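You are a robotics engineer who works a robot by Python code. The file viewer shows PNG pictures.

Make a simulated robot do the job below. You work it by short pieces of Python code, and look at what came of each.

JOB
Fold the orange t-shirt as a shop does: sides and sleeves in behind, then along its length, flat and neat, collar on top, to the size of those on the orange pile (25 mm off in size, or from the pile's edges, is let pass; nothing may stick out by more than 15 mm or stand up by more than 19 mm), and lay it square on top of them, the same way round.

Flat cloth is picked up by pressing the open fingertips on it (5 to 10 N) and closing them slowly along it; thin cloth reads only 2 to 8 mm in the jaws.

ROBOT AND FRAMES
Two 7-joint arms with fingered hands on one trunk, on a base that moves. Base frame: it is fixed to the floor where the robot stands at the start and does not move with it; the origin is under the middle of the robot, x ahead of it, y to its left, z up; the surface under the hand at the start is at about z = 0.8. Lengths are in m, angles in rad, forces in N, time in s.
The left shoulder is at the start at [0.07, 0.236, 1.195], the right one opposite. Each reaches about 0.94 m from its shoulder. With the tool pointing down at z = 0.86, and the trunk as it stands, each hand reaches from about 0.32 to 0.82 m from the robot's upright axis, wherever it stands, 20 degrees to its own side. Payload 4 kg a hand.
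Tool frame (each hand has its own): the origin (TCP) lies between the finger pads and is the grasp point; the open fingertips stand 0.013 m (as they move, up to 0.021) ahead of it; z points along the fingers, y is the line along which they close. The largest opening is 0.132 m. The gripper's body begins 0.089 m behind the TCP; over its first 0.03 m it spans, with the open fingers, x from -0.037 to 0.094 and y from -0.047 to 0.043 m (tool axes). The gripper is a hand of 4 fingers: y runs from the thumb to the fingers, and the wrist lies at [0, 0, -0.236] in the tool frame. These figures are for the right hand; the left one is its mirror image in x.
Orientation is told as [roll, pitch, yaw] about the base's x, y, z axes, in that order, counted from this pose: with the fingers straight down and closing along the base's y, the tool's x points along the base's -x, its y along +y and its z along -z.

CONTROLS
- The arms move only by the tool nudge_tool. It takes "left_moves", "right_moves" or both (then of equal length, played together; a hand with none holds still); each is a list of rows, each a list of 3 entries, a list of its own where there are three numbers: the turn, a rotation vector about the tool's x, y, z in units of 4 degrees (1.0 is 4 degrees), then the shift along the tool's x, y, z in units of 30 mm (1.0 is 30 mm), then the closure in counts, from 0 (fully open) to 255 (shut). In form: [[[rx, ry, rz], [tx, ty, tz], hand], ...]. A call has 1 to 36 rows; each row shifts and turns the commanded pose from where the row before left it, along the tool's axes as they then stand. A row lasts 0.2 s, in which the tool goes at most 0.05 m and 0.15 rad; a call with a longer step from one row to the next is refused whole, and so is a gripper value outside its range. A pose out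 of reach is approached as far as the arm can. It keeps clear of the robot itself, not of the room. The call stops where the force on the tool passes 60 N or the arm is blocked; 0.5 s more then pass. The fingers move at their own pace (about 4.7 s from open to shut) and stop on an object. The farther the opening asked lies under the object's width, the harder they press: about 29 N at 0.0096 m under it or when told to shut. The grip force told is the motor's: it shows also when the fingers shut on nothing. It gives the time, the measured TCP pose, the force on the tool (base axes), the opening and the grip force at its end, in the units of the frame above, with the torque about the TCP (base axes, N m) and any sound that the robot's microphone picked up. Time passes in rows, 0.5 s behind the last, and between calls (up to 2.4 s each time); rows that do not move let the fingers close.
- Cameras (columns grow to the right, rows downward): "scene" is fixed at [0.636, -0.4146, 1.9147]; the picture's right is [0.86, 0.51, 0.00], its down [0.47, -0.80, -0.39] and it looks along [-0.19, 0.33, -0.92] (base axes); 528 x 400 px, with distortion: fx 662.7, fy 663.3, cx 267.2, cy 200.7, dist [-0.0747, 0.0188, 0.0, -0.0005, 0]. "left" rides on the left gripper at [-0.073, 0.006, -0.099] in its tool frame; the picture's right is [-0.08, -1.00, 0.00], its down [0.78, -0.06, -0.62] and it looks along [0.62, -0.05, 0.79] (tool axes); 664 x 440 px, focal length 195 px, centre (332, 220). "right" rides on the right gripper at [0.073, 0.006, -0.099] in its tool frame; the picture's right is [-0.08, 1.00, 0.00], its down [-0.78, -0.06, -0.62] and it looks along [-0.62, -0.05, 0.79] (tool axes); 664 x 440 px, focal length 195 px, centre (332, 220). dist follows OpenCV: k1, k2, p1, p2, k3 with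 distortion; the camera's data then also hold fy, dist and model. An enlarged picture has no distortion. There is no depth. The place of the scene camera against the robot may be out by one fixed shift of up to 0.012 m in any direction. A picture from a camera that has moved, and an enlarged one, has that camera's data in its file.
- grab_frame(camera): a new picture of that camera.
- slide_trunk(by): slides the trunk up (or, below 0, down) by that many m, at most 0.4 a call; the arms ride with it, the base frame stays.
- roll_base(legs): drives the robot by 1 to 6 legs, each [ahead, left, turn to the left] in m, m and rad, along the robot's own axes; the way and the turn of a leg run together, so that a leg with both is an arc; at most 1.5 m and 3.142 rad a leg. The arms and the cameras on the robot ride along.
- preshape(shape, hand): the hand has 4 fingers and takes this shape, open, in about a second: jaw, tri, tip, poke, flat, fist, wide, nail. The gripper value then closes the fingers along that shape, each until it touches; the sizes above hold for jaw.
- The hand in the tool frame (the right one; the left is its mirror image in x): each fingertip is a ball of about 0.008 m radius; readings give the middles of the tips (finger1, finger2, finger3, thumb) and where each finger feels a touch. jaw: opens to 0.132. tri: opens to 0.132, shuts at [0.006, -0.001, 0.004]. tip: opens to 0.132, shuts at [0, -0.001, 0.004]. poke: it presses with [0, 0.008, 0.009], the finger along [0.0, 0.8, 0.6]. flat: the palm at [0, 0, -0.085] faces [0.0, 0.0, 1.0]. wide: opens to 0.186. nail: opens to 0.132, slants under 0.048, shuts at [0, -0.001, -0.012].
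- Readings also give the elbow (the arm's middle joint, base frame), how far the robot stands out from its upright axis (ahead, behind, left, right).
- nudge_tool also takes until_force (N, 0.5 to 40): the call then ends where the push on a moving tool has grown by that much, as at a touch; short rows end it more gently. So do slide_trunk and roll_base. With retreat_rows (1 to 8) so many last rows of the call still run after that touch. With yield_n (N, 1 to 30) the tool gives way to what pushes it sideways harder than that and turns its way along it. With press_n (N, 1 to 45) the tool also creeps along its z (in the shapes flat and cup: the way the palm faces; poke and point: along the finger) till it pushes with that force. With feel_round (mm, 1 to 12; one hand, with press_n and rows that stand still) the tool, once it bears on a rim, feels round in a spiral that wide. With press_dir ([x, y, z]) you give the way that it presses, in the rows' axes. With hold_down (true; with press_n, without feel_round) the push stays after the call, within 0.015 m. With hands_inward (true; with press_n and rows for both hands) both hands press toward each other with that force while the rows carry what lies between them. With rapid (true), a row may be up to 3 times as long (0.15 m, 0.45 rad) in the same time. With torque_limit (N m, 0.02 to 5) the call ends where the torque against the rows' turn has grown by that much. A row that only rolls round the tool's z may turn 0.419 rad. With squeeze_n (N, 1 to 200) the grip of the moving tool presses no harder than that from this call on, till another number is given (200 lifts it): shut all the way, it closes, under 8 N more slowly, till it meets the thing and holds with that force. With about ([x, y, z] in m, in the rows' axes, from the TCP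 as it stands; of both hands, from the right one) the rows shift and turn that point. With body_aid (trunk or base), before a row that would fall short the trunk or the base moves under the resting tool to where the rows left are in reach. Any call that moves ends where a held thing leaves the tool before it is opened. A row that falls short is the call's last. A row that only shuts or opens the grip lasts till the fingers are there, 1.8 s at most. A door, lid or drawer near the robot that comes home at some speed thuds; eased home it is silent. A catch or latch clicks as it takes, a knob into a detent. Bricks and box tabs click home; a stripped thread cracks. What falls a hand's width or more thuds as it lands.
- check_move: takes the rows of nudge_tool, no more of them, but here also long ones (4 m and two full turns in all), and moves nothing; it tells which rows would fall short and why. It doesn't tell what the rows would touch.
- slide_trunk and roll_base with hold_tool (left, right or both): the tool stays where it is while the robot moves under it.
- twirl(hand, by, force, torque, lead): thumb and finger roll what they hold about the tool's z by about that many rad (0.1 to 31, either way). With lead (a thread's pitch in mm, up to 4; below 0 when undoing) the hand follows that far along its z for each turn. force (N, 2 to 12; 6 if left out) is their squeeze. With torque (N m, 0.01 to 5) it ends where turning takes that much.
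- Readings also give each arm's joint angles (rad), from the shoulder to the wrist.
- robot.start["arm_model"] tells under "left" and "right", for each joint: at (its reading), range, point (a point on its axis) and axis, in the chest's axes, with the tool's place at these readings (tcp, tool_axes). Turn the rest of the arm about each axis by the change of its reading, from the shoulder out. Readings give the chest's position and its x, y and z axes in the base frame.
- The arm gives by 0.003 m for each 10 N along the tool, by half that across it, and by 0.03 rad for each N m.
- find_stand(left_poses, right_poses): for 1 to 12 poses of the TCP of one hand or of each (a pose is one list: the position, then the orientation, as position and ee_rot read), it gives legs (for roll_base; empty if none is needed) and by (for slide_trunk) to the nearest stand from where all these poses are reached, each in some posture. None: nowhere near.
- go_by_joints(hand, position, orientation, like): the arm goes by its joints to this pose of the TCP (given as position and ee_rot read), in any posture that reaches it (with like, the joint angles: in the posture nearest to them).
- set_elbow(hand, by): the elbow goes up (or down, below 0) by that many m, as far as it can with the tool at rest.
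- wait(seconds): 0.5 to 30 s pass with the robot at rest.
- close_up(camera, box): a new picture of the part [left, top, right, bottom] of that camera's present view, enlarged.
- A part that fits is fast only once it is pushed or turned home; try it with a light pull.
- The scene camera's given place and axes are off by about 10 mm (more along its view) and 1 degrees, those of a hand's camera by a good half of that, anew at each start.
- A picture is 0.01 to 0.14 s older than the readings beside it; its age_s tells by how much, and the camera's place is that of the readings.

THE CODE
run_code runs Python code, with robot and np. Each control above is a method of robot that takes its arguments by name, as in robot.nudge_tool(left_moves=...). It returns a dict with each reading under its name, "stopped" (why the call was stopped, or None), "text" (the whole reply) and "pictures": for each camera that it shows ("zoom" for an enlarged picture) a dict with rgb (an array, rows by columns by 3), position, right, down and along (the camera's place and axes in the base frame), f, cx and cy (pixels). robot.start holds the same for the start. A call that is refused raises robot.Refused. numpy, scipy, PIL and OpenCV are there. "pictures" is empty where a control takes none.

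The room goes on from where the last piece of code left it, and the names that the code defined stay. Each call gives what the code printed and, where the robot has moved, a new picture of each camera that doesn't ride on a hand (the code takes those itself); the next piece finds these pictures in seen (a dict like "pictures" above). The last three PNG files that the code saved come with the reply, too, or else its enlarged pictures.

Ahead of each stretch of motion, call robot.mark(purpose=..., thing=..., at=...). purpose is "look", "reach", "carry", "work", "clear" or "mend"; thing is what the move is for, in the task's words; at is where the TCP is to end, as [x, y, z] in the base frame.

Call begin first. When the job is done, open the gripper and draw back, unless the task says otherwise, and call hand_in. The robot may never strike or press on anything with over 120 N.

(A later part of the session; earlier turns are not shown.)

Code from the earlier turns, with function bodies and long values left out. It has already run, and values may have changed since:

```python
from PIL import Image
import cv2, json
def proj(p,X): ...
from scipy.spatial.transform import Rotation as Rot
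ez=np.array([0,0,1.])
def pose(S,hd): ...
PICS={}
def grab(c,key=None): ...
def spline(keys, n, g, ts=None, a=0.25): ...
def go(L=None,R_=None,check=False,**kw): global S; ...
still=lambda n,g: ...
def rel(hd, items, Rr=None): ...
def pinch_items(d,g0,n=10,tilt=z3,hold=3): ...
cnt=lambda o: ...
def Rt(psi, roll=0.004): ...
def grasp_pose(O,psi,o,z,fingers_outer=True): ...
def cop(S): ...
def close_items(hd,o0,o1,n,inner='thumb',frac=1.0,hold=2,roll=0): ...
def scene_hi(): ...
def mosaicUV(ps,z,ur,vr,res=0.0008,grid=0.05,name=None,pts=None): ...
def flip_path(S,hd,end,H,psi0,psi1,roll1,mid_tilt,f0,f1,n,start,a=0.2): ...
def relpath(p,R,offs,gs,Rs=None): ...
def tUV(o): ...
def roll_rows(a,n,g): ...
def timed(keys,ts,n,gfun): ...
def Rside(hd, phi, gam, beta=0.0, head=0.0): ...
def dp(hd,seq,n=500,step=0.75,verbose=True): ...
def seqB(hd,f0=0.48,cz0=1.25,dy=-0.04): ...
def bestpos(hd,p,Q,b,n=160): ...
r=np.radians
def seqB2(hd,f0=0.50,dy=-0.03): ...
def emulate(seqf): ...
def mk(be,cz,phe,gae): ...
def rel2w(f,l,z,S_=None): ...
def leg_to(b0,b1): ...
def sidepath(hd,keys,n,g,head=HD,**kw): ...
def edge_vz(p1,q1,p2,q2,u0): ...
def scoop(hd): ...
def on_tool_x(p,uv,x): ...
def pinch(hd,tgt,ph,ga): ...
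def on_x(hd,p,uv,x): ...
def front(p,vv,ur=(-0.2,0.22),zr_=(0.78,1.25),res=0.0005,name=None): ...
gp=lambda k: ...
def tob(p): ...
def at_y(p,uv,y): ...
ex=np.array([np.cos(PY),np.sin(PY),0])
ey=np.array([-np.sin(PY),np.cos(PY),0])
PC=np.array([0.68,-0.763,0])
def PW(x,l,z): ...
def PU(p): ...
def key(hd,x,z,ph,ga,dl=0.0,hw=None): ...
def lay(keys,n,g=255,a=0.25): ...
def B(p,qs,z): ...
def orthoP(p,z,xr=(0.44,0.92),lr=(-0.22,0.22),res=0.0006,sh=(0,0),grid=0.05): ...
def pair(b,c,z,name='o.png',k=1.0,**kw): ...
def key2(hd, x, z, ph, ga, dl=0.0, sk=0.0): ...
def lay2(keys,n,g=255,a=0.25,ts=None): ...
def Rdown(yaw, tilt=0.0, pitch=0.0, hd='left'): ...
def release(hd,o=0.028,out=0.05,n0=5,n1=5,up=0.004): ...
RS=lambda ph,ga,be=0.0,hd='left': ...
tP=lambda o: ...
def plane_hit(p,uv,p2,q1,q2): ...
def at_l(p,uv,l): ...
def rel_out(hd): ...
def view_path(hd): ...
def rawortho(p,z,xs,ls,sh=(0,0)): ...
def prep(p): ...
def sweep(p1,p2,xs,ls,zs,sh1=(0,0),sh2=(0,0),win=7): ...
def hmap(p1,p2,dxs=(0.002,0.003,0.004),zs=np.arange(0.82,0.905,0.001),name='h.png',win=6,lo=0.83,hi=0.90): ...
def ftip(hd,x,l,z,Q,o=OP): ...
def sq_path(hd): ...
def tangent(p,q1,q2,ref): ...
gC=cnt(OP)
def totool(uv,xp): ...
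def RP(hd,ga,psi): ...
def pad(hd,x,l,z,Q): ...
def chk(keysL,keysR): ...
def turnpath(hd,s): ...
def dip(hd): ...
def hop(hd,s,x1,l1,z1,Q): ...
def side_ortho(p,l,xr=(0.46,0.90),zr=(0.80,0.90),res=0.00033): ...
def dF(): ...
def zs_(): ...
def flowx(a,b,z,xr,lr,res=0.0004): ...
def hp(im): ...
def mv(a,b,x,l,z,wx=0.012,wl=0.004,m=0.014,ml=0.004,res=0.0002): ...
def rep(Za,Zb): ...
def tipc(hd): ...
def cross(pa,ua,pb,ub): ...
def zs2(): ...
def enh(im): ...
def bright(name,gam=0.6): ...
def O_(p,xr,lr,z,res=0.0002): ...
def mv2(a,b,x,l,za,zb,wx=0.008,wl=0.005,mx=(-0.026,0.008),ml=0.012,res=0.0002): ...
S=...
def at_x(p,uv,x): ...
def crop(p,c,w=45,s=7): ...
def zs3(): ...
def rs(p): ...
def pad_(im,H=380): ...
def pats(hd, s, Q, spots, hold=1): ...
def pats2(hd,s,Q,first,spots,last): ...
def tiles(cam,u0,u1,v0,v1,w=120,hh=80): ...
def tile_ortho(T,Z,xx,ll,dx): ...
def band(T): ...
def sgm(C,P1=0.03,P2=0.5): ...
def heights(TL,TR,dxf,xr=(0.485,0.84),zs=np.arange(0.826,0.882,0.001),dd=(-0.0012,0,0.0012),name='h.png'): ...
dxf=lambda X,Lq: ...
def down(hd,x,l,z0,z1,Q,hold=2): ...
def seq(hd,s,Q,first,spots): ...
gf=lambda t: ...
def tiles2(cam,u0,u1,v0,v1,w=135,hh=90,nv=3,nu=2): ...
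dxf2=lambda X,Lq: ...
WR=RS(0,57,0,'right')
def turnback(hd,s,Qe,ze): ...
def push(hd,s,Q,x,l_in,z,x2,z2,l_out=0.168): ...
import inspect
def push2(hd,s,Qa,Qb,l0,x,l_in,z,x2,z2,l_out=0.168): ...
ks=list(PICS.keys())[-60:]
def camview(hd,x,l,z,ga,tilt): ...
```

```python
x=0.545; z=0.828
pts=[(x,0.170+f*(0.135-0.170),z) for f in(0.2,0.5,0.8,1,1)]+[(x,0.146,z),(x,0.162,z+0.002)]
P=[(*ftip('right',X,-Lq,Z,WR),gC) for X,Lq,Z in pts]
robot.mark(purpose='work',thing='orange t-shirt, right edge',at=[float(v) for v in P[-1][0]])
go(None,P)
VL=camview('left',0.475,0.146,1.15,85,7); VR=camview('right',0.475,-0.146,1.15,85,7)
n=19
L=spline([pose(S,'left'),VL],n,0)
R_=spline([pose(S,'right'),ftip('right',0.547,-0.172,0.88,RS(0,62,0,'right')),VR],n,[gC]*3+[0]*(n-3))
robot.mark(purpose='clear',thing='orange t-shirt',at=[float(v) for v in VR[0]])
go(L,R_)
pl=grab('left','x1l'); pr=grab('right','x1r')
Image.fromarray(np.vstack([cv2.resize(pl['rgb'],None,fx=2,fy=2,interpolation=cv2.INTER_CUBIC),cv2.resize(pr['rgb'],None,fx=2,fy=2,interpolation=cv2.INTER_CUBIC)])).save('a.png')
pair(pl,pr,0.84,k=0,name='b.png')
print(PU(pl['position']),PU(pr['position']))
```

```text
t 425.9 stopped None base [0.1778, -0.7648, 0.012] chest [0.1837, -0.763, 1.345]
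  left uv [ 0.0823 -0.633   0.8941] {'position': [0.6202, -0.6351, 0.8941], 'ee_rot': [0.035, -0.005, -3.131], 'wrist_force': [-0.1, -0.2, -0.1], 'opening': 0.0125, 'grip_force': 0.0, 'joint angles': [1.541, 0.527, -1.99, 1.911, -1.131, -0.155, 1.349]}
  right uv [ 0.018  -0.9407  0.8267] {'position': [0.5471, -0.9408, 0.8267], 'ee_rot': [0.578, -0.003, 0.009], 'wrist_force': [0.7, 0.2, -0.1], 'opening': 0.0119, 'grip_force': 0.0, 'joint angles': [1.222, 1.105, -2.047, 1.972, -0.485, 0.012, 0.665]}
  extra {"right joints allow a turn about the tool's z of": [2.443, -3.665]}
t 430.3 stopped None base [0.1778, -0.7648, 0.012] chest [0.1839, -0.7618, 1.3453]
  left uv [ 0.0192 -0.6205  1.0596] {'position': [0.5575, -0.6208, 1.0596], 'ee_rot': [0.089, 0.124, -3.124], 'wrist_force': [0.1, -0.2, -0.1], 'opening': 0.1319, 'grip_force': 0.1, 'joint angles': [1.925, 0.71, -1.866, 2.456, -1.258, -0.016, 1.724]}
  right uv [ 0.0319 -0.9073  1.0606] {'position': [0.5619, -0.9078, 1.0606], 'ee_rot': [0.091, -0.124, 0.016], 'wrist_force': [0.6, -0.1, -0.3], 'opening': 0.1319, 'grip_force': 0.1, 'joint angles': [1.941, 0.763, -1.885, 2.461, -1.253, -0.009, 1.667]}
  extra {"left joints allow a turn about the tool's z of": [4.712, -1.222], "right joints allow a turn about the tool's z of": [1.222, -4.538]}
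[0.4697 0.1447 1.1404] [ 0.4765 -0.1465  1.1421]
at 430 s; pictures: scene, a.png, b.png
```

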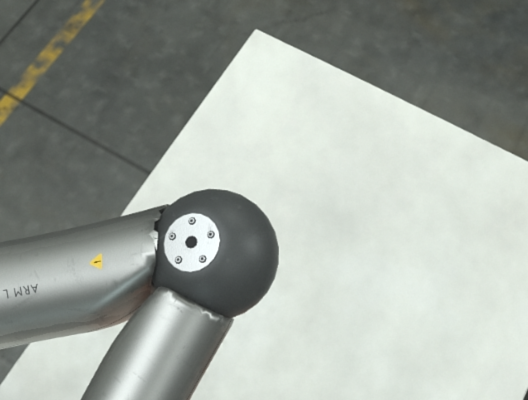

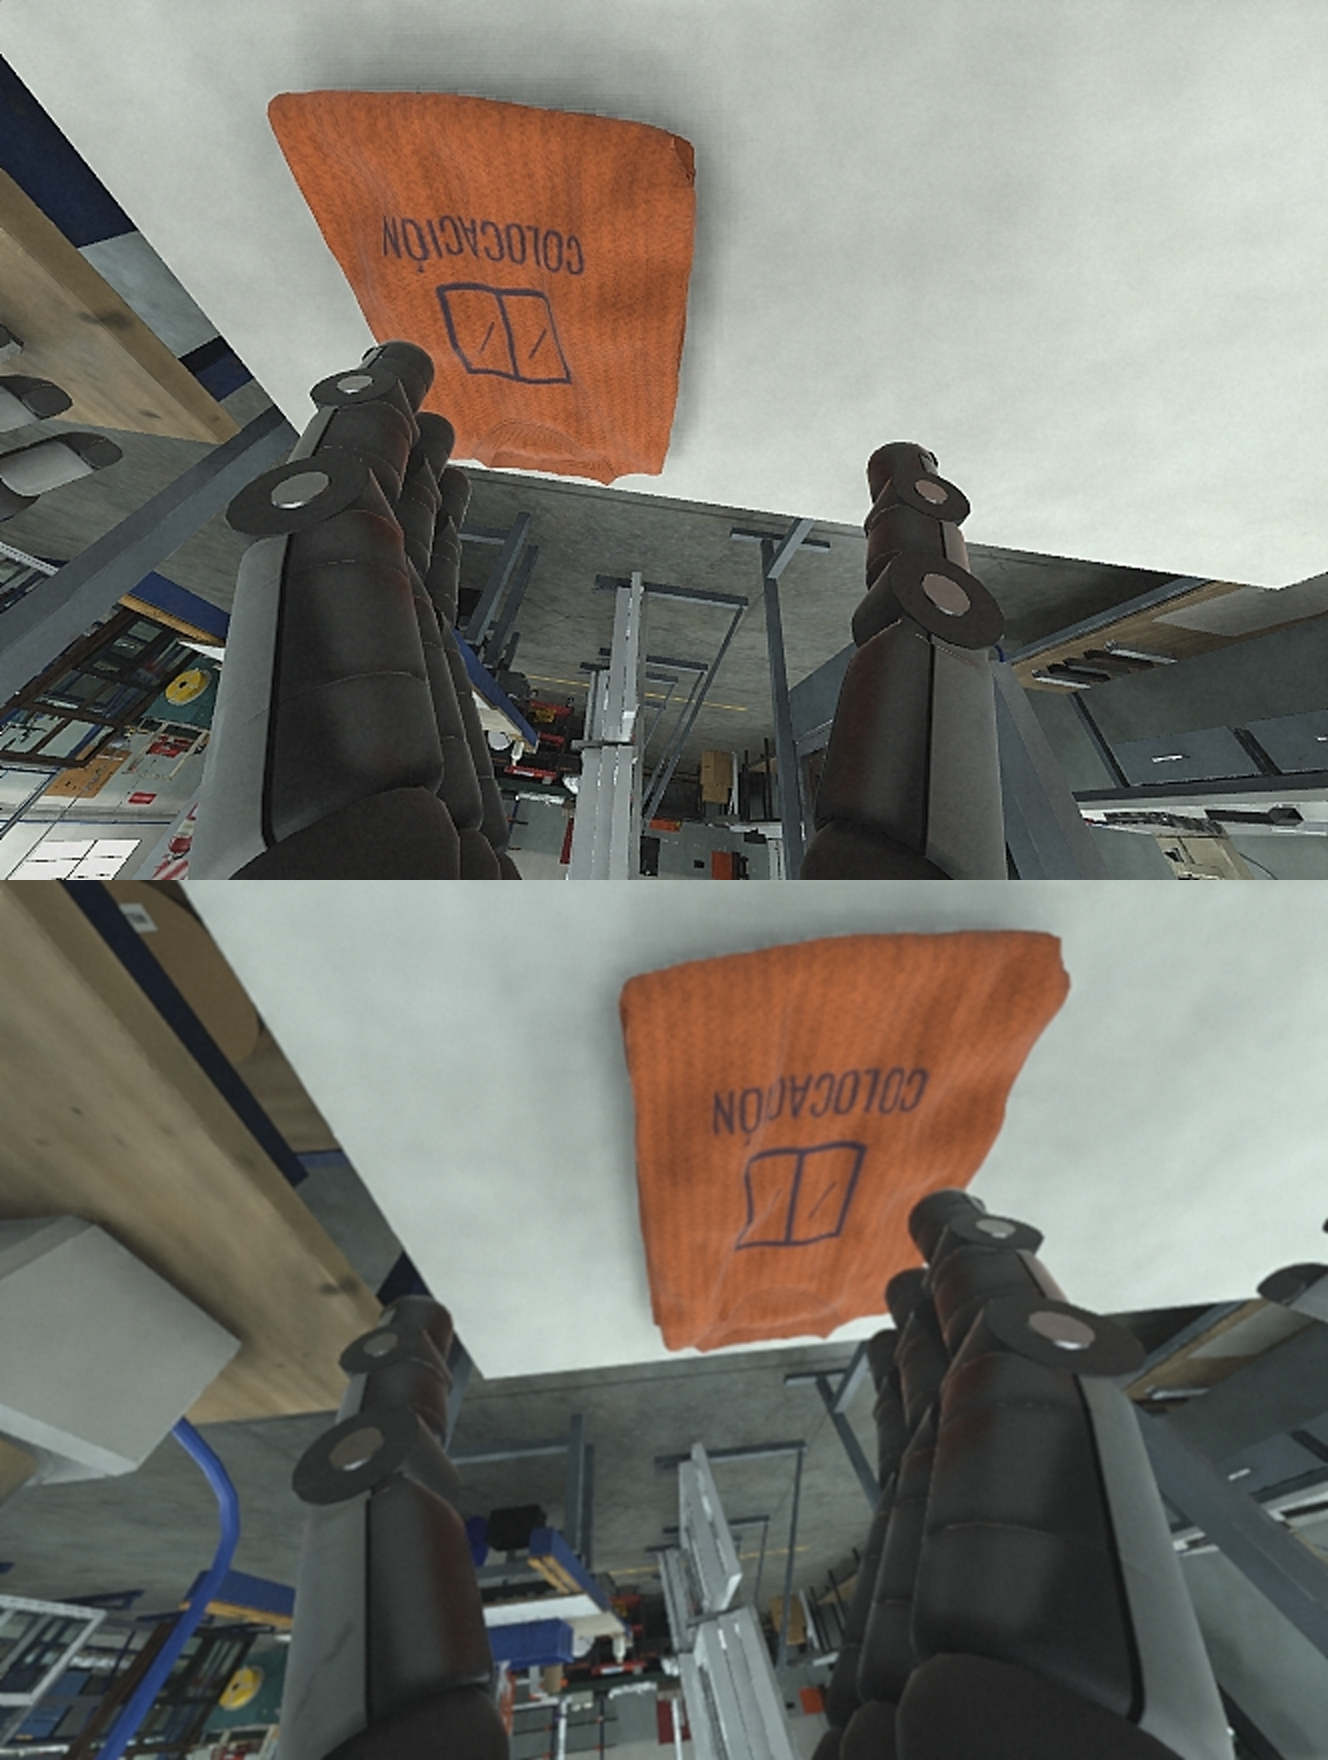

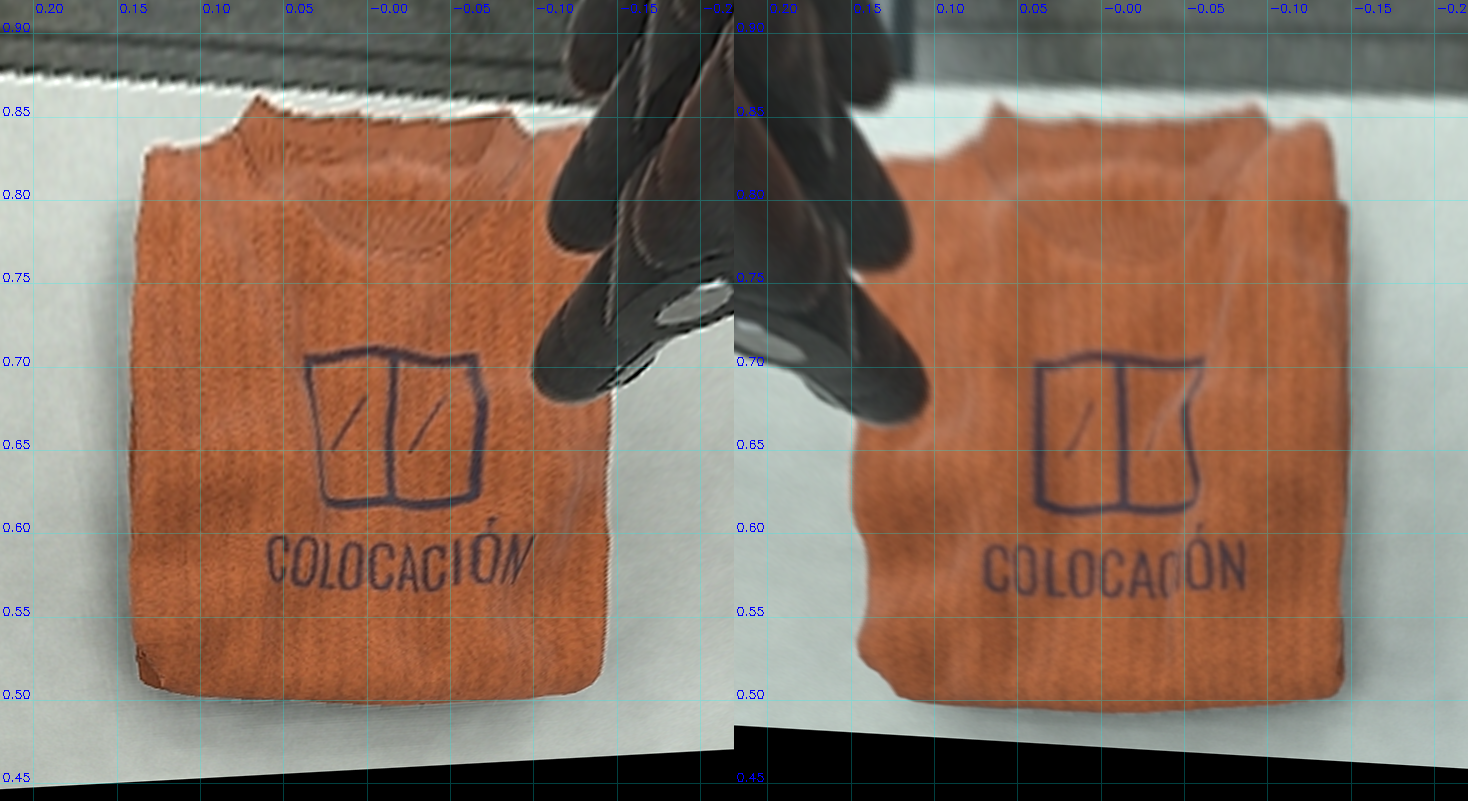

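```python
TL=tiles2('left',128,360,36,250); TR=tiles2('right',300,542,18,242)
PICS['x1TL']=TL; PICS['x1TR']=TR
def mosaic(T,z,xr=(0.46,0.89),lr=(-0.18,0.18),res=0.0004,dx=0,dl=0,grid=0.01):
    xx=np.arange(xr[1],xr[0],-res); ll=np.arange(lr[1],lr[0],-res); L_,X_=np.meshgrid(ll,xx)
    Wd=PC+(X_[...,None]+dx-0.68)*ex+(L_[...,None]+dl)*ey+z*ez
    acc=np.zeros(X_.shape+(3,)); ws=np.zeros(X_.shape)
    for p in T:
        uv,zz=proj(p,Wd); H_,W_=p['rgb'].shape[:2]
        w=np.clip(np.minimum(np.minimum(uv[...,0],W_-1-uv[...,0]),np.minimum(uv[...,1],H_-1-uv[...,1])),0,40)*(zz>0.02)
        im=cv2.remap(np.ascontiguousarray(p['rgb']),uv[...,0].astype(np.float32),uv[...,1].astype(np.float32),cv2.INTER_LINEAR)
        acc+=im*w[...,None]; ws+=w
    return xx,ll,(acc/np.maximum(ws,1e-6)[...,None]).astype(np.uint8)
def edges(T,z,side):
    xx,ll,im=mosaic(T,z); f=im.astype(float); o=(f[...,0]-f[...,2])/(f.sum(-1)+1)>0.12
    out=[]
    for x in np.arange(0.51,0.845,0.02):
        i=np.argmin(abs(xx-x)); j=np.where(o[i])[0]
        out.append((round(x,2),round(float(ll[j[0] if side>0 else j[-1]]),4) if len(j) else None))
    return out
print(edges(TL,0.84,1)); print(edges(TR,0.83,-1))
Image.fromarray(np.hstack([mosaic(TL,0.84)[2],mosaic(TR,0.84)[2]])).save('b.png'); bright('b.png',0.8)
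```

```text
[(np.float64(0.51), 0.1336), (np.float64(0.53), 0.1392), (np.float64(0.55), 0.142), (np.float64(0.57), 0.1428), (np.float64(0.59), 0.1424), (np.float64(0.61), 0.1424), (np.float64(0.63), 0.1432), (np.float64(0.65), 0.1432), (np.float64(0.67), 0.1424), (np.float64(0.69), 0.1428), (np.float64(0.71), 0.1428), (np.float64(0.73), 0.142), (np.float64(0.75), 0.14), (np.float64(0.77), 0.1392), (np.float64(0.79), 0.1384), (np.float64(0.81), 0.1356), (np.float64(0.83), 0.1316)]
[(np.float64(0.51), -0.1436), (np.float64(0.53), -0.1448), (np.float64(0.55), -0.1444), (np.float64(0.57), -0.1428), (np.float64(0.59), -0.144), (np.float64(0.61), -0.146), (np.float64(0.63), -0.1472), (np.float64(0.65), -0.148), (np.float64(0.67), -0.1492), (np.float64(0.69), -0.1484), (np.float64(0.71), -0.148), (np.float64(0.73), -0.148), (np.float64(0.75), -0.148), (np.float64(0.77), -0.148), (np.float64(0.79), -0.1476), (np.float64(0.81), -0.1464), (np.float64(0.83), -0.1396)]
at 430 s; pictures: b.png
```

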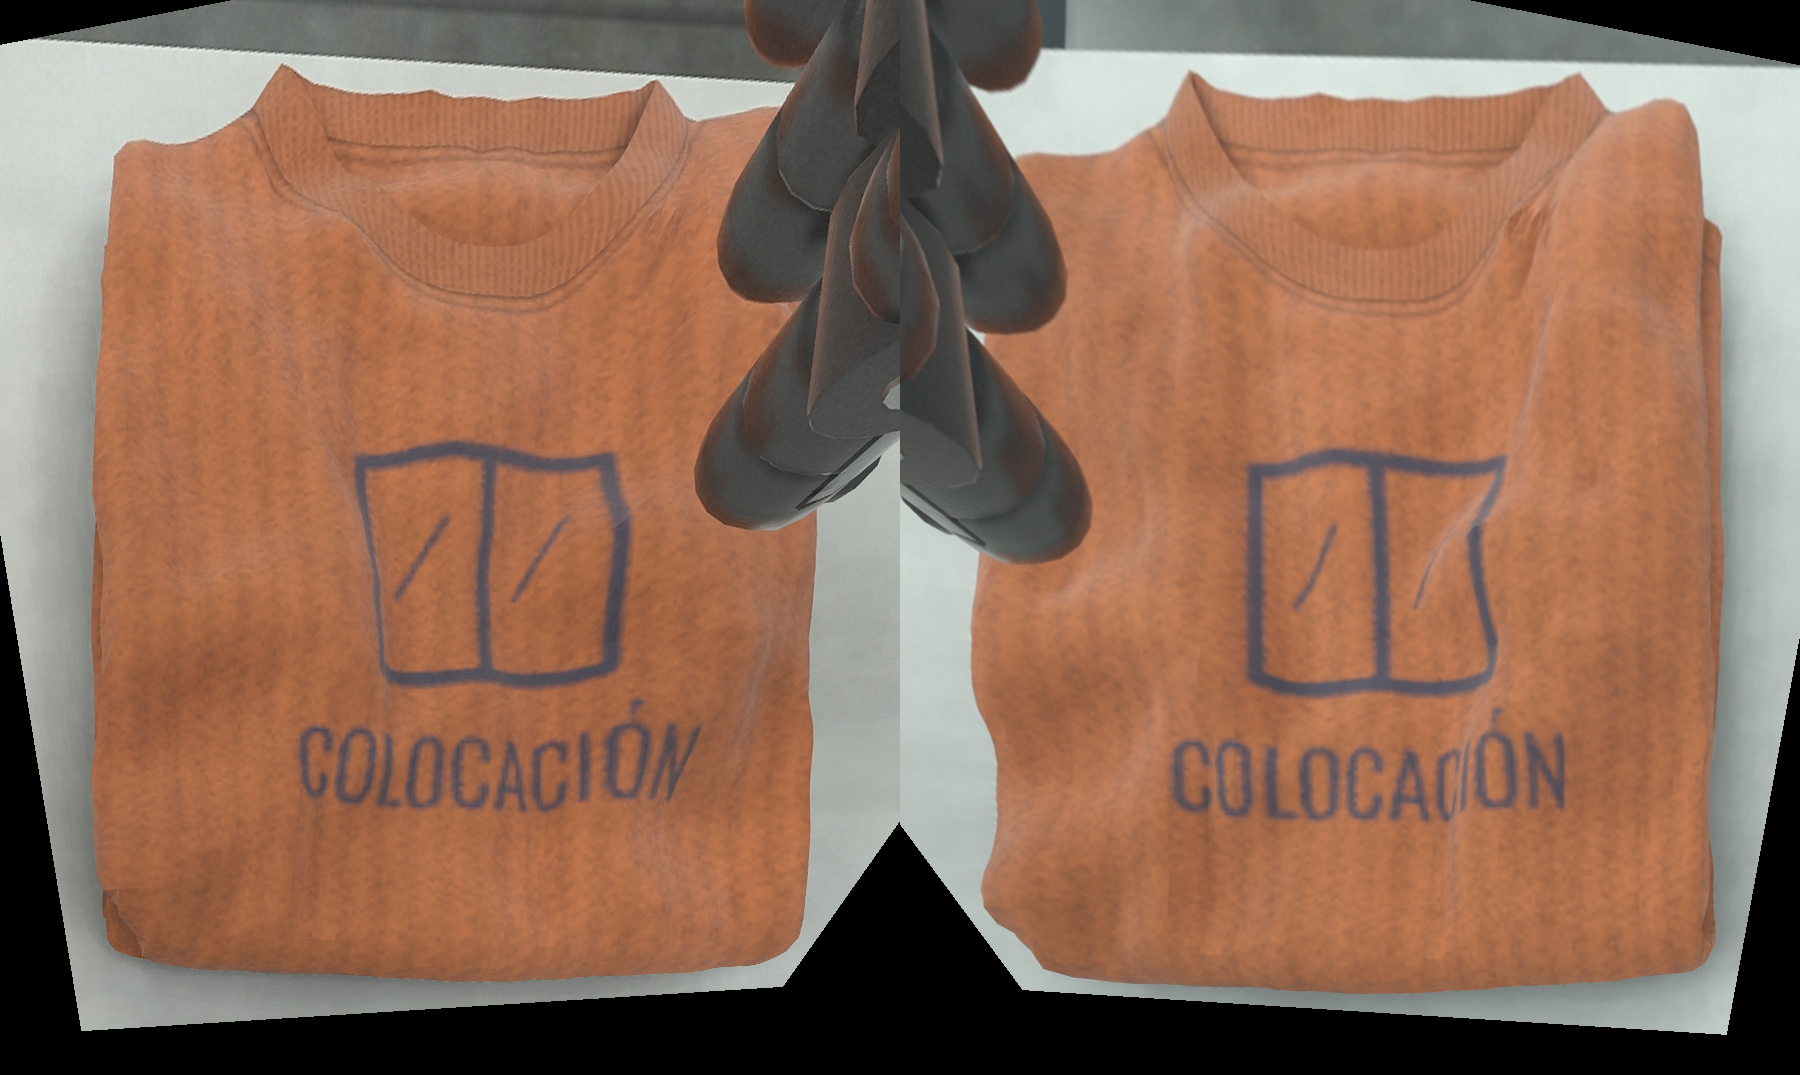

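```python
# relative offset of the two cameras along x, from the print and the collar
xx,ll,A=mosaic(TL,0.845); _,_,Bm=mosaic(TR,0.845)
def gr(I): 
    g=np.log(I[...,0].astype(np.float32)+I[...,1]+10); return cv2.GaussianBlur(g,(0,0),1.5)-cv2.GaussianBlur(g,(0,0),10)
GA,GB=gr(A),gr(Bm); M=[]
for x in np.arange(0.52,0.85,0.03):
    row=[]
    for l in np.arange(0.10,-0.101,-0.025):
        i=np.argmin(abs(xx-x)); j=np.argmin(abs(ll-l)); w=22
        T_=GA[i-w:i+w,j-w:j+w]; Sx=GB[i-w-25:i+w+25,j-w-60:j+w+60]
        c=cv2.matchTemplate(Sx,T_,cv2.TM_CCOEFF_NORMED); _,mx,_,loc=cv2.minMaxLoc(c)
        dx=(loc[1]-25)*0.0004; dl=(loc[0]-60)*0.0004
        row.append(f'{dx*1000:5.1f},{845-dl*1000*0.297/0.291:5.0f}({mx:.1f})')
        if mx>0.55: M.append((x,l,dx))
    print(f'{x:.2f}',' '.join(row))
M=np.array(M); co=np.linalg.lstsq(np.c_[np.ones(len(M)),M[:,0]-0.68,M[:,1]],M[:,2],rcond=None)[0]; print(co,len(M))
```

```text
0.52   1.6,  834(0.6)   6.0,  847(0.7)   5.6,  845(0.8)   6.0,  847(0.7)   4.8,  849(0.9)  -2.0,  821(0.6)   4.0,  867(0.7)   3.6,  845(0.7)   9.2,  829(0.7)
0.55   6.8,  856(0.8)   6.0,  851(0.8)   5.2,  843(0.7)   4.8,  842(0.8)   4.4,  842(0.9)   4.0,  838(0.8)  -4.0,  821(0.6)   4.0,  848(0.5)   2.8,  837(0.9)
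0.58  -4.8,  854(0.6)   1.2,  836(0.6)   6.0,  848(0.6)   0.0,  867(0.7)   4.0,  842(1.0)   3.2,  839(0.7)   4.8,  858(0.8)  10.0,  852(0.5)   3.2,  850(0.4)
0.61   5.6,  847(0.5)   5.6,  849(0.6)   4.8,  854(0.7)   0.8,  855(0.9)   3.6,  842(1.0)   3.2,  840(1.0)   4.8,  852(0.9)   3.6,  856(0.9)   2.8,  860(0.8)
0.64   6.4,  859(0.8)   5.6,  861(0.7)   5.6,  863(0.8)   4.4,  849(0.6)   3.2,  841(0.9)   2.4,  840(0.9)   7.2,  850(0.5)  10.0,  851(0.7)   2.4,  862(0.8)
0.67 -10.0,  848(0.5)   0.4,  830(0.5)   4.8,  858(0.5)  10.0,  845(0.7)   3.2,  844(0.9) -10.0,  826(0.6)  -4.8,  856(0.6)   1.2,  859(0.9)  -6.0,  849(0.6)
0.70  10.0,  846(0.6)  -4.4,  843(0.6) -10.0,  838(0.6)   3.2,  843(1.0)   2.8,  847(1.0)   2.0,  843(1.0)   1.6,  843(1.0)  -5.6,  826(0.6)  -4.0,  864(0.7)
0.73  -4.8,  840(0.7)   4.8,  854(0.8)  10.0,  821(0.6)   2.8,  845(0.6)   2.4,  849(0.9)   2.0,  847(0.8)   0.8,  841(0.9)   6.4,  826(0.7)  10.0,  833(0.4)
0.76 -10.0,  854(0.6)  -8.4,  865(0.6)   3.6,  848(0.8)   2.4,  848(0.8)   1.6,  849(0.8)   1.2,  845(0.9)   0.8,  843(0.8)   0.0,  849(0.5)  -0.8,  849(0.4)
0.79   6.0,  831(0.5)   9.2,  855(0.5)   5.6,  823(0.4)   8.4,  847(0.4)   1.2,  846(0.9)   0.8,  845(0.8)   0.8,  848(0.5)  -0.4,  854(0.7)   0.8,  849(0.7)
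0.82   4.8,  838(0.8)   3.2,  838(0.8)   2.0,  842(0.7)   1.6,  841(0.9)   0.8,  842(0.8)   0.0,  841(0.8)  -0.8,  851(0.8)   5.6,  823(0.7)  -8.4,  838(0.4)
[ 0.0019 -0.0121  0.0048] 82
at 430 s; pictures: none, as the robot has not moved
```

```python
dxf=lambda X,L_:0.5*(0.0032-0.0135*(X-0.64)+0.02*L_+0.1*L_**2)
hx,hl,HZ,HC=heights(TL,TR,dxf,xr=(0.495,0.84))
ok=HC>0.45
print(np.percentile(HZ[ok],[5,25,50,75,90,95,98,99,100]))
```

```text
[0.838 0.842 0.845 0.85  0.856 0.86  0.862 0.862 0.879]
at 430 s; pictures: h.png
```

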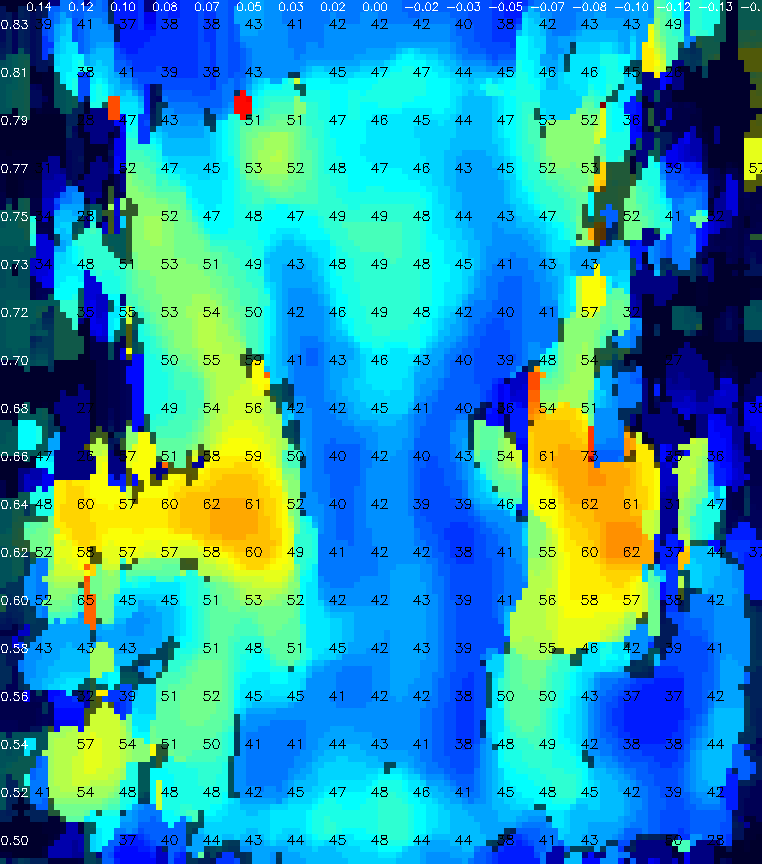

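```python
q=gp('w4l')
# silhouette of the top as seen from the low left camera: an upper bound on height
f=q['rgb'].astype(float); o=((f[...,0]-f[...,2])/(f.sum(-1)+1)>0.15)
for x in np.arange(0.62,0.85,0.02):
    row=[]
    for l in (-0.06,-0.08,-0.09,-0.10,-0.11,-0.12,-0.13):
        zs_=np.arange(0.83,0.90,0.0005); uv,_=proj(q,np.array([PW(x,l,z) for z in zs_])); uv=np.round(uv).astype(int)
        ins=(uv[:,0]>=0)&(uv[:,0]<664)&(uv[:,1]>=0)&(uv[:,1]<440)
        m=np.array([o[v,u] if k else True for (u,v),k in zip(uv,ins)])
        row.append(f'{zs_[np.argmin(m)]*1000:.0f}' if not m.all() else '---')
    print(f'{x:.2f}',row)
ims=[]
for z in (0.85,0.858):
    ims+= [mosaic([q],z,xr=(0.6,0.87),lr=(-0.16,0.0))[2],mosaic(TR,z,xr=(0.6,0.87),lr=(-0.16,0.0))[2]]
Image.fromarray(np.hstack(ims)).save('b.png'); bright('b.png',0.8)
```

```text
0.62 ['830', '875', '869', '864', '859', '853', '848']
0.64 ['848', '831', '830', '869', '862', '855', '848']
0.66 ['851', '835', '830', '870', '865', '859', '853']
0.68 ['847', '837', '830', '873', '868', '861', '855']
0.70 ['839', '830', '875', '872', '867', '863', '859']
0.72 ['888', '878', '874', '869', '865', '860', '856']
0.74 ['887', '877', '872', '867', '863', '859', '853']
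0.76 ['830', '876', '871', '866', '862', '855', '852']
0.78 ['830', '869', '870', '866', '861', '856', '851']
0.80 ['830', '830', '830', '860', '858', '855', '850']
0.82 ['830', '830', '830', '830', '849', '850', '848']
0.84 ['830', '830', '830', '830', '830', '839', '840']
at 430 s; pictures: b.png
```

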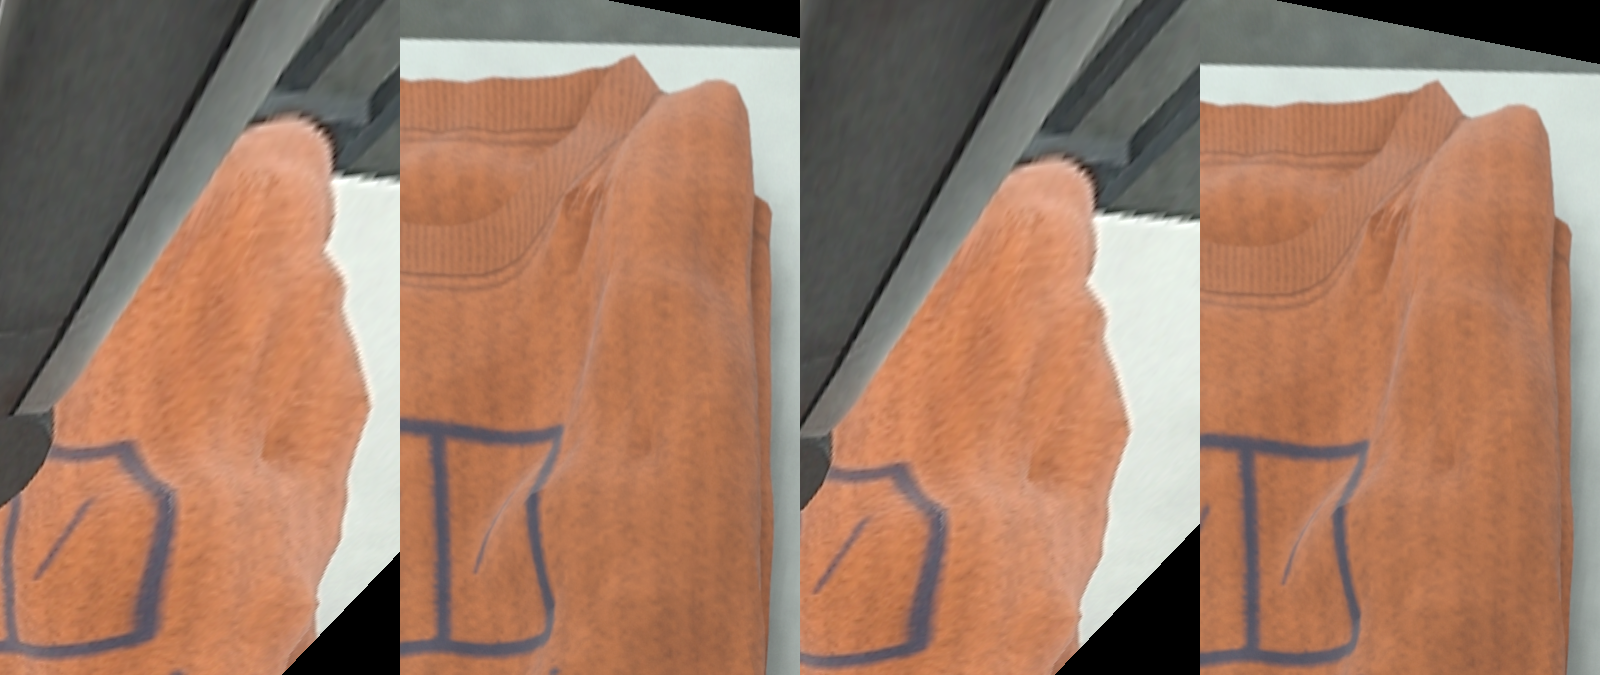

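```python
def silh(q,xs_,ls_):
    f=q['rgb'].astype(float); o=((f[...,0]-f[...,2])/(f.sum(-1)+1)>0.15); out=[]
    for x in xs_:
        row=[]
        for l in ls_:
            zs_=np.arange(0.90,0.83,-0.0005); uv,_=proj(q,np.array([PW(x,l,z) for z in zs_])); uv=np.round(uv).astype(int)
            ins=(uv[:,0]>=0)&(uv[:,0]<664)&(uv[:,1]>=0)&(uv[:,1]<440)
            m=np.array([o[v,u] if k else False for (u,v),k in zip(uv,ins)])
            m2=m[:-2]&m[1:-1]&m[2:]
            row.append(int(round(zs_[np.argmax(m2)]*1000)) if m2.any() else 0)
        out.append(row)
    return np.array(out)
X=np.arange(0.62,0.85,0.02)
print(np.c_[X*1000,silh(gp('w1l'),X,[-0.115]),silh(gp('w2l'),X,[-0.115]),silh(gp('w3l'),X,[-0.115]),silh(gp('w4l'),X,[-0.115])].astype(int))
for k in ('w1r','w2r','w3r'):
    Image.fromarray(np.vstack([side_ortho(gp(k),l,xr=(0.56,0.88),zr=(0.81,0.89),res=0.0004) for l in (-0.11,-0.09)])).save(k+'.png')
Image.fromarray(np.vstack([np.hstack([np.array(Image.open(k+'.png')) for k in ('w2r','w3r')])])).save('b.png')
import os
for k in ('w1r','w2r','w3r'): os.remove(k+'.png')
```

```text
[[620 855 857 856 855]
 [640 860 861 859 859]
 [660 859 864 863 862]
 [680 860 866 866 864]
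 [700 861 864 866 865]
 [720 860 861 863 862]
 [740 861 861 862 861]
 [760 862 862 861 858]
 [780 860 859 857 859]
 [800 858 854 854 857]
 [820 851 847 900 850]
 [840   0   0   0   0]]
at 430 s; pictures: b.png
```

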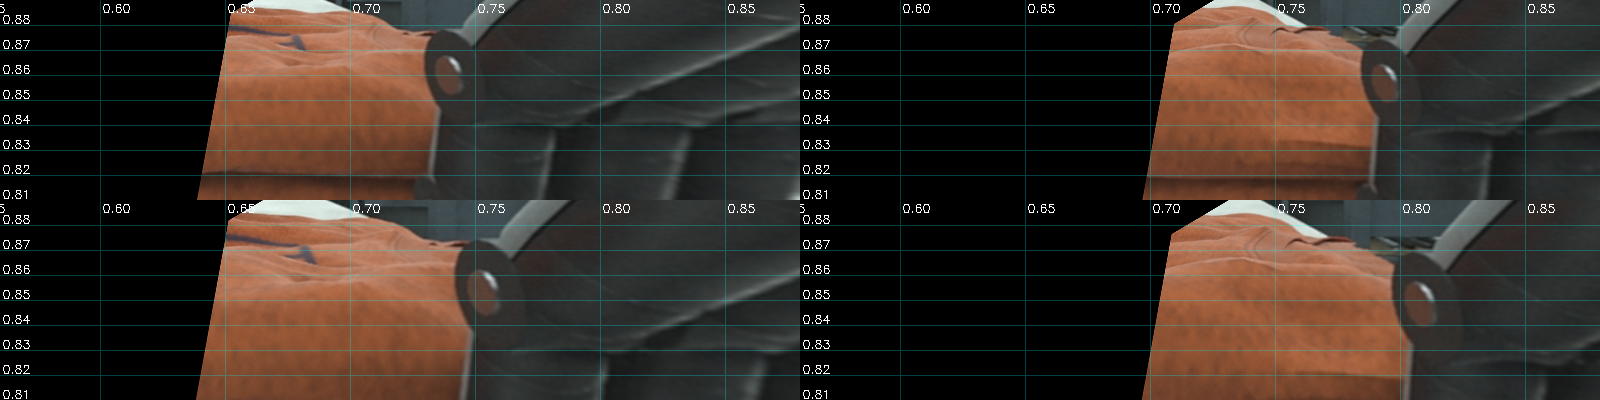

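```python
print([l for l in S['text'].split('\n') if 'elbow' in l.lower() or 'stands out' in l.lower()])
FL=camview('left',0.46,0.265,1.14,72,7); FR=camview('right',0.46,-0.265,1.14,72,7)
print(FL[0],FR[0])
L=spline([pose(S,'left'),FL],6,0); R_=spline([pose(S,'right'),FR],6,0)
go(L,R_,check=True)
```

```text
['left_elbow: [0.5141, -0.3191, 1.4351]', 'right_elbow: [0.5109, -1.2118, 1.4351]', 'stands out: [0.42, 0.29, 0.51, 0.53]']
[ 0.541  -0.5247  1.0536] [ 0.5473 -1.0049  1.0536]
[(np.float64(0.022), np.float64(0.05)), (np.float64(0.022), np.float64(0.05))]
every row is in reach
at 430 s; pictures: scene
```

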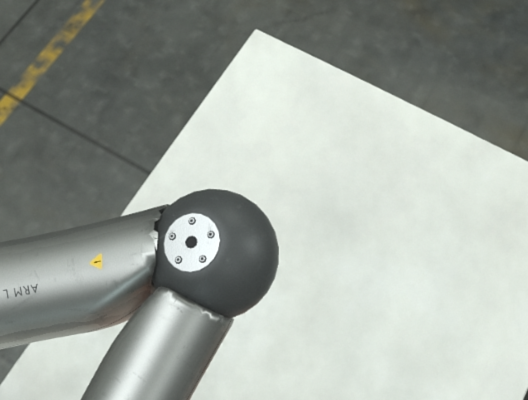

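```python
robot.mark(purpose='clear',thing='orange t-shirt',at=[float(v) for v in FR[0]])
go(L,R_)
print([l for l in S['text'].split('\n') if 'elbow' in l.lower() or 'stands out' in l.lower()])
pl=grab('left','x2l'); pr=grab('right','x2r')
Image.fromarray(np.vstack([cv2.resize(pl['rgb'],None,fx=2,fy=2,interpolation=cv2.INTER_CUBIC),cv2.resize(pr['rgb'],None,fx=2,fy=2,interpolation=cv2.INTER_CUBIC)])).save('a.png')
print(PU(pl['position']),PU(pr['position']))
```

```text
t 431.9 stopped None base [0.1778, -0.7648, 0.012] chest [0.1832, -0.7613, 1.3452]
  left uv [ 0.0012 -0.5247  1.0538] {'position': [0.5423, -0.5245, 1.0538], 'ee_rot': [0.312, 0.126, -3.128], 'wrist_force': [-0.2, -0.1, -0.1], 'opening': 0.1319, 'grip_force': 0.0, 'joint angles': [1.883, 1.351, -1.888, 2.494, -1.171, 0.047, 1.131]}
  right uv [ 0.0204 -1.0041  1.0533] {'position': [0.5476, -1.0043, 1.0533], 'ee_rot': [0.309, -0.12, 0.012], 'wrist_force': [0.4, 0.0, 0.1], 'opening': 0.1319, 'grip_force': 0.0, 'joint angles': [1.904, 1.388, -1.908, 2.475, -1.189, 0.07, 1.073]}
  extra {"left joints allow a turn about the tool's z of": [4.014, -1.745], "right joints allow a turn about the tool's z of": [1.92, -4.014]}
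['left_elbow: [0.3469, -0.192, 1.3679]', 'right_elbow: [0.3459, -1.3311, 1.3659]', 'stands out: [0.4, 0.29, 0.64, 0.64]']
[0.456  0.2614 1.1316] [ 0.4615 -0.2625  1.1323]
at 432 s; pictures: scene, a.png
```

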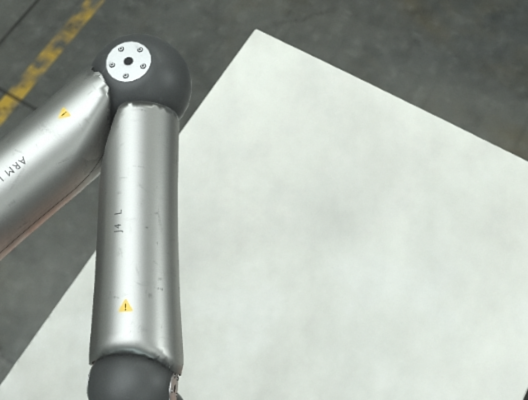

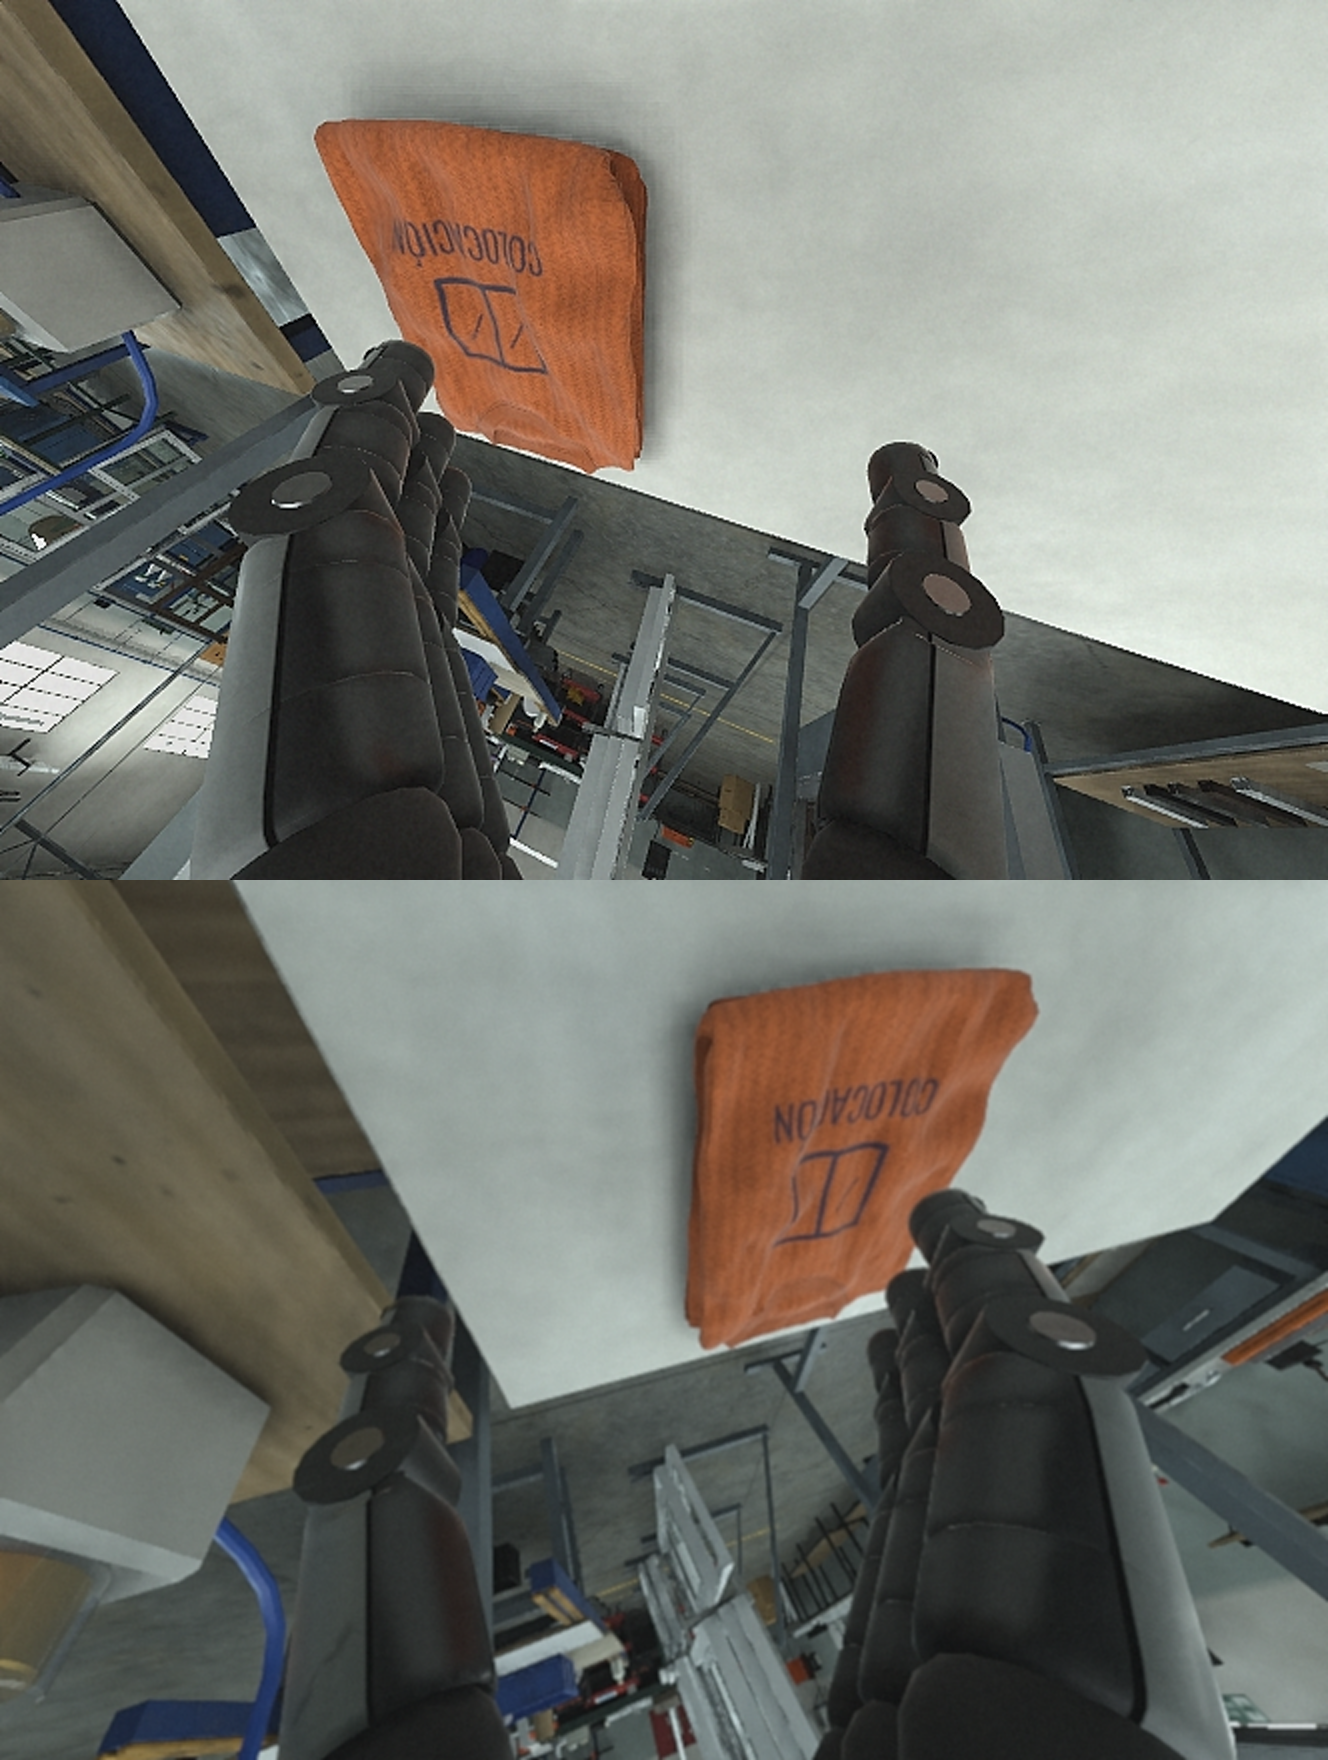

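```python
TL2=tiles2('left',150,330,52,244); TR2=tiles2('right',336,524,36,240)
PICS['x2TL']=TL2; PICS['x2TR']=TR2
def offs(Ta,Tb,lsel):
    # offsets (dx, dl) of view b against view a, using the known height map
    M=[]
    for i in range(6,len(hx)-6,7):
        for j in range(6,len(hl)-6,7):
            if not(lsel[0]<hl[j]<lsel[1]): continue
            zz=HZ[i-3:i+4,j-3:j+4]
            if HC[i-3:i+4,j-3:j+4].min()<0.45 or np.ptp(zz)>0.005: continue
            z=float(zz.mean()); x,l=hx[i],hl[j]
            a=gr(mosaic(Ta,z,xr=(x-0.016,x+0.016),lr=(l-0.016,l+0.016))[2])[15:-15,15:-15]
            b=gr(mosaic(Tb,z,xr=(x-0.016,x+0.016),lr=(l-0.016,l+0.016))[2])
            c=cv2.matchTemplate(b,a,cv2.TM_CCOEFF_NORMED); _,mx,_,loc=cv2.minMaxLoc(c)
            if mx>0.8: M.append((x,l,-(loc[1]-15)*0.0004,-(loc[0]-15)*0.0004))
    M=np.array(M); Am=np.c_[np.ones(len(M)),M[:,0]-0.68,M[:,1]]
    co=np.linalg.lstsq(Am,M[:,2:],rcond=None)[0]; res=M[:,2:]-Am@co; g=np.abs(res).max(1)<0.001
    co=np.linalg.lstsq(Am[g],M[g,2:],rcond=None)[0]
    print(len(M),g.sum(),np.round(co.T,4),np.round((M[g,2:]-Am[g]@co).std(0),5)); return co
coR=offs(TR,TR2,(-0.13,0.03)); coL=offs(TL,TL2,(-0.03,0.13))
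def hmap(Ta,Tb,co,lr,xr=(0.495,0.845),zs=np.arange(0.815,0.882,0.001)):
    band(Ta); band(Tb)
    xx=np.arange(xr[1],xr[0],-0.0008); ll=np.arange(lr[1],lr[0],-0.0008); L_,X_=np.meshgrid(ll,xx)
    dx=co[0,0]+co[1,0]*(X_-0.68)+co[2,0]*L_; dl=co[0,1]+co[1,1]*(X_-0.68)+co[2,1]*L_
    def to(T,z,dx,dl):
        Wd=PC+((X_+dx)[...,None]-0.68)*ex+(L_+dl)[...,None]*ey+z*ez
        num=np.zeros(X_.shape,np.float32); den=num.copy()
        for p in T:
            uv,_=proj(p,Wd); g=p['band']; H_,W_=g.shape
            w=np.clip(np.minimum(np.minimum(uv[...,0],W_-1-uv[...,0]),np.minimum(uv[...,1],H_-1-uv[...,1]))/25,0,1).astype(np.float32)
            num+=w*cv2.remap(g,uv[...,0].astype(np.float32),uv[...,1].astype(np.float32),cv2.INTER_LINEAR); den+=w
        return cv2.GaussianBlur(num/np.maximum(den,1e-3),(0,0),0.8)
    V=[]; G=lambda I:cv2.GaussianBlur(I,(0,0),sigmaX=3.5,sigmaY=7)
    for z in zs:
        a=to(Ta,z,0,0); b=to(Tb,z,dx,dl); V.append((G(a*b)/np.sqrt((G(a*a)+2e-6)*(G(b*b)+2e-6)))[::3,::3])
    V=np.array(V,np.float32); k=sgm(1-V,0.02,0.8).argmin(0)
    return xx[::3],ll[::3],zs[k],np.take_along_axis(V,k[None],0)[0]
HL=hmap(TL,TL2,coL,(0.0,0.15)); HR=hmap(TR,TR2,coR,(-0.152,0.0))
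xx=HL[0]; ll=np.r_[HL[1],HR[1]]; Z=np.hstack([HL[2],HR[2]]); Cc=np.hstack([HL[3],HR[3]])
im=cv2.applyColorMap(np.clip((Z-0.83)/0.045*255,0,255).astype(np.uint8),cv2.COLORMAP_JET)[...,::-1].copy(); im[Cc<0.4]=(im[Cc<0.4]*0.35).astype(np.uint8)
s=7; im=cv2.resize(im,None,fx=s,fy=s,interpolation=cv2.INTER_NEAREST)
for i in range(4,len(xx),8):
    for j in range(5,len(ll),5):
        if Cc[i,j]>0.4: cv2.putText(im,f'{Z[i,j]*1000-800:.0f}',(j*s-8,i*s+4),0,0.45,(0,0,0),1)
    cv2.putText(im,f'{xx[i]:.2f}',(0,i*s+4),0,0.4,(255,255,255),1)
for j in range(5,len(ll),10): cv2.putText(im,f'{ll[j]:.2f}',(j*s-16,10),0,0.4,(255,255,255),1)
Image.fromarray(im).save('h.png')
print(np.percentile(Z[Cc>0.5],[5,25,50,75,90,95,98,99,99.8]))
Image.fromarray(np.hstack([mosaic(TL2,0.84)[2],mosaic(TR2,0.84)[2]])).save('b.png'); bright('b.png',0.7)
```

```text
58 58 [[ 0.0011 -0.0002  0.0028]
 [ 0.0042 -0.0089 -0.0043]] [0.0002 0.0002]
52 52 [[-0.0018 -0.0084 -0.0005]
 [ 0.0042  0.009  -0.0078]] [0.0002 0.0002]
[0.837 0.843 0.847 0.853 0.859 0.861 0.863 0.872 0.876]
at 432 s; pictures: h.png, b.png
```

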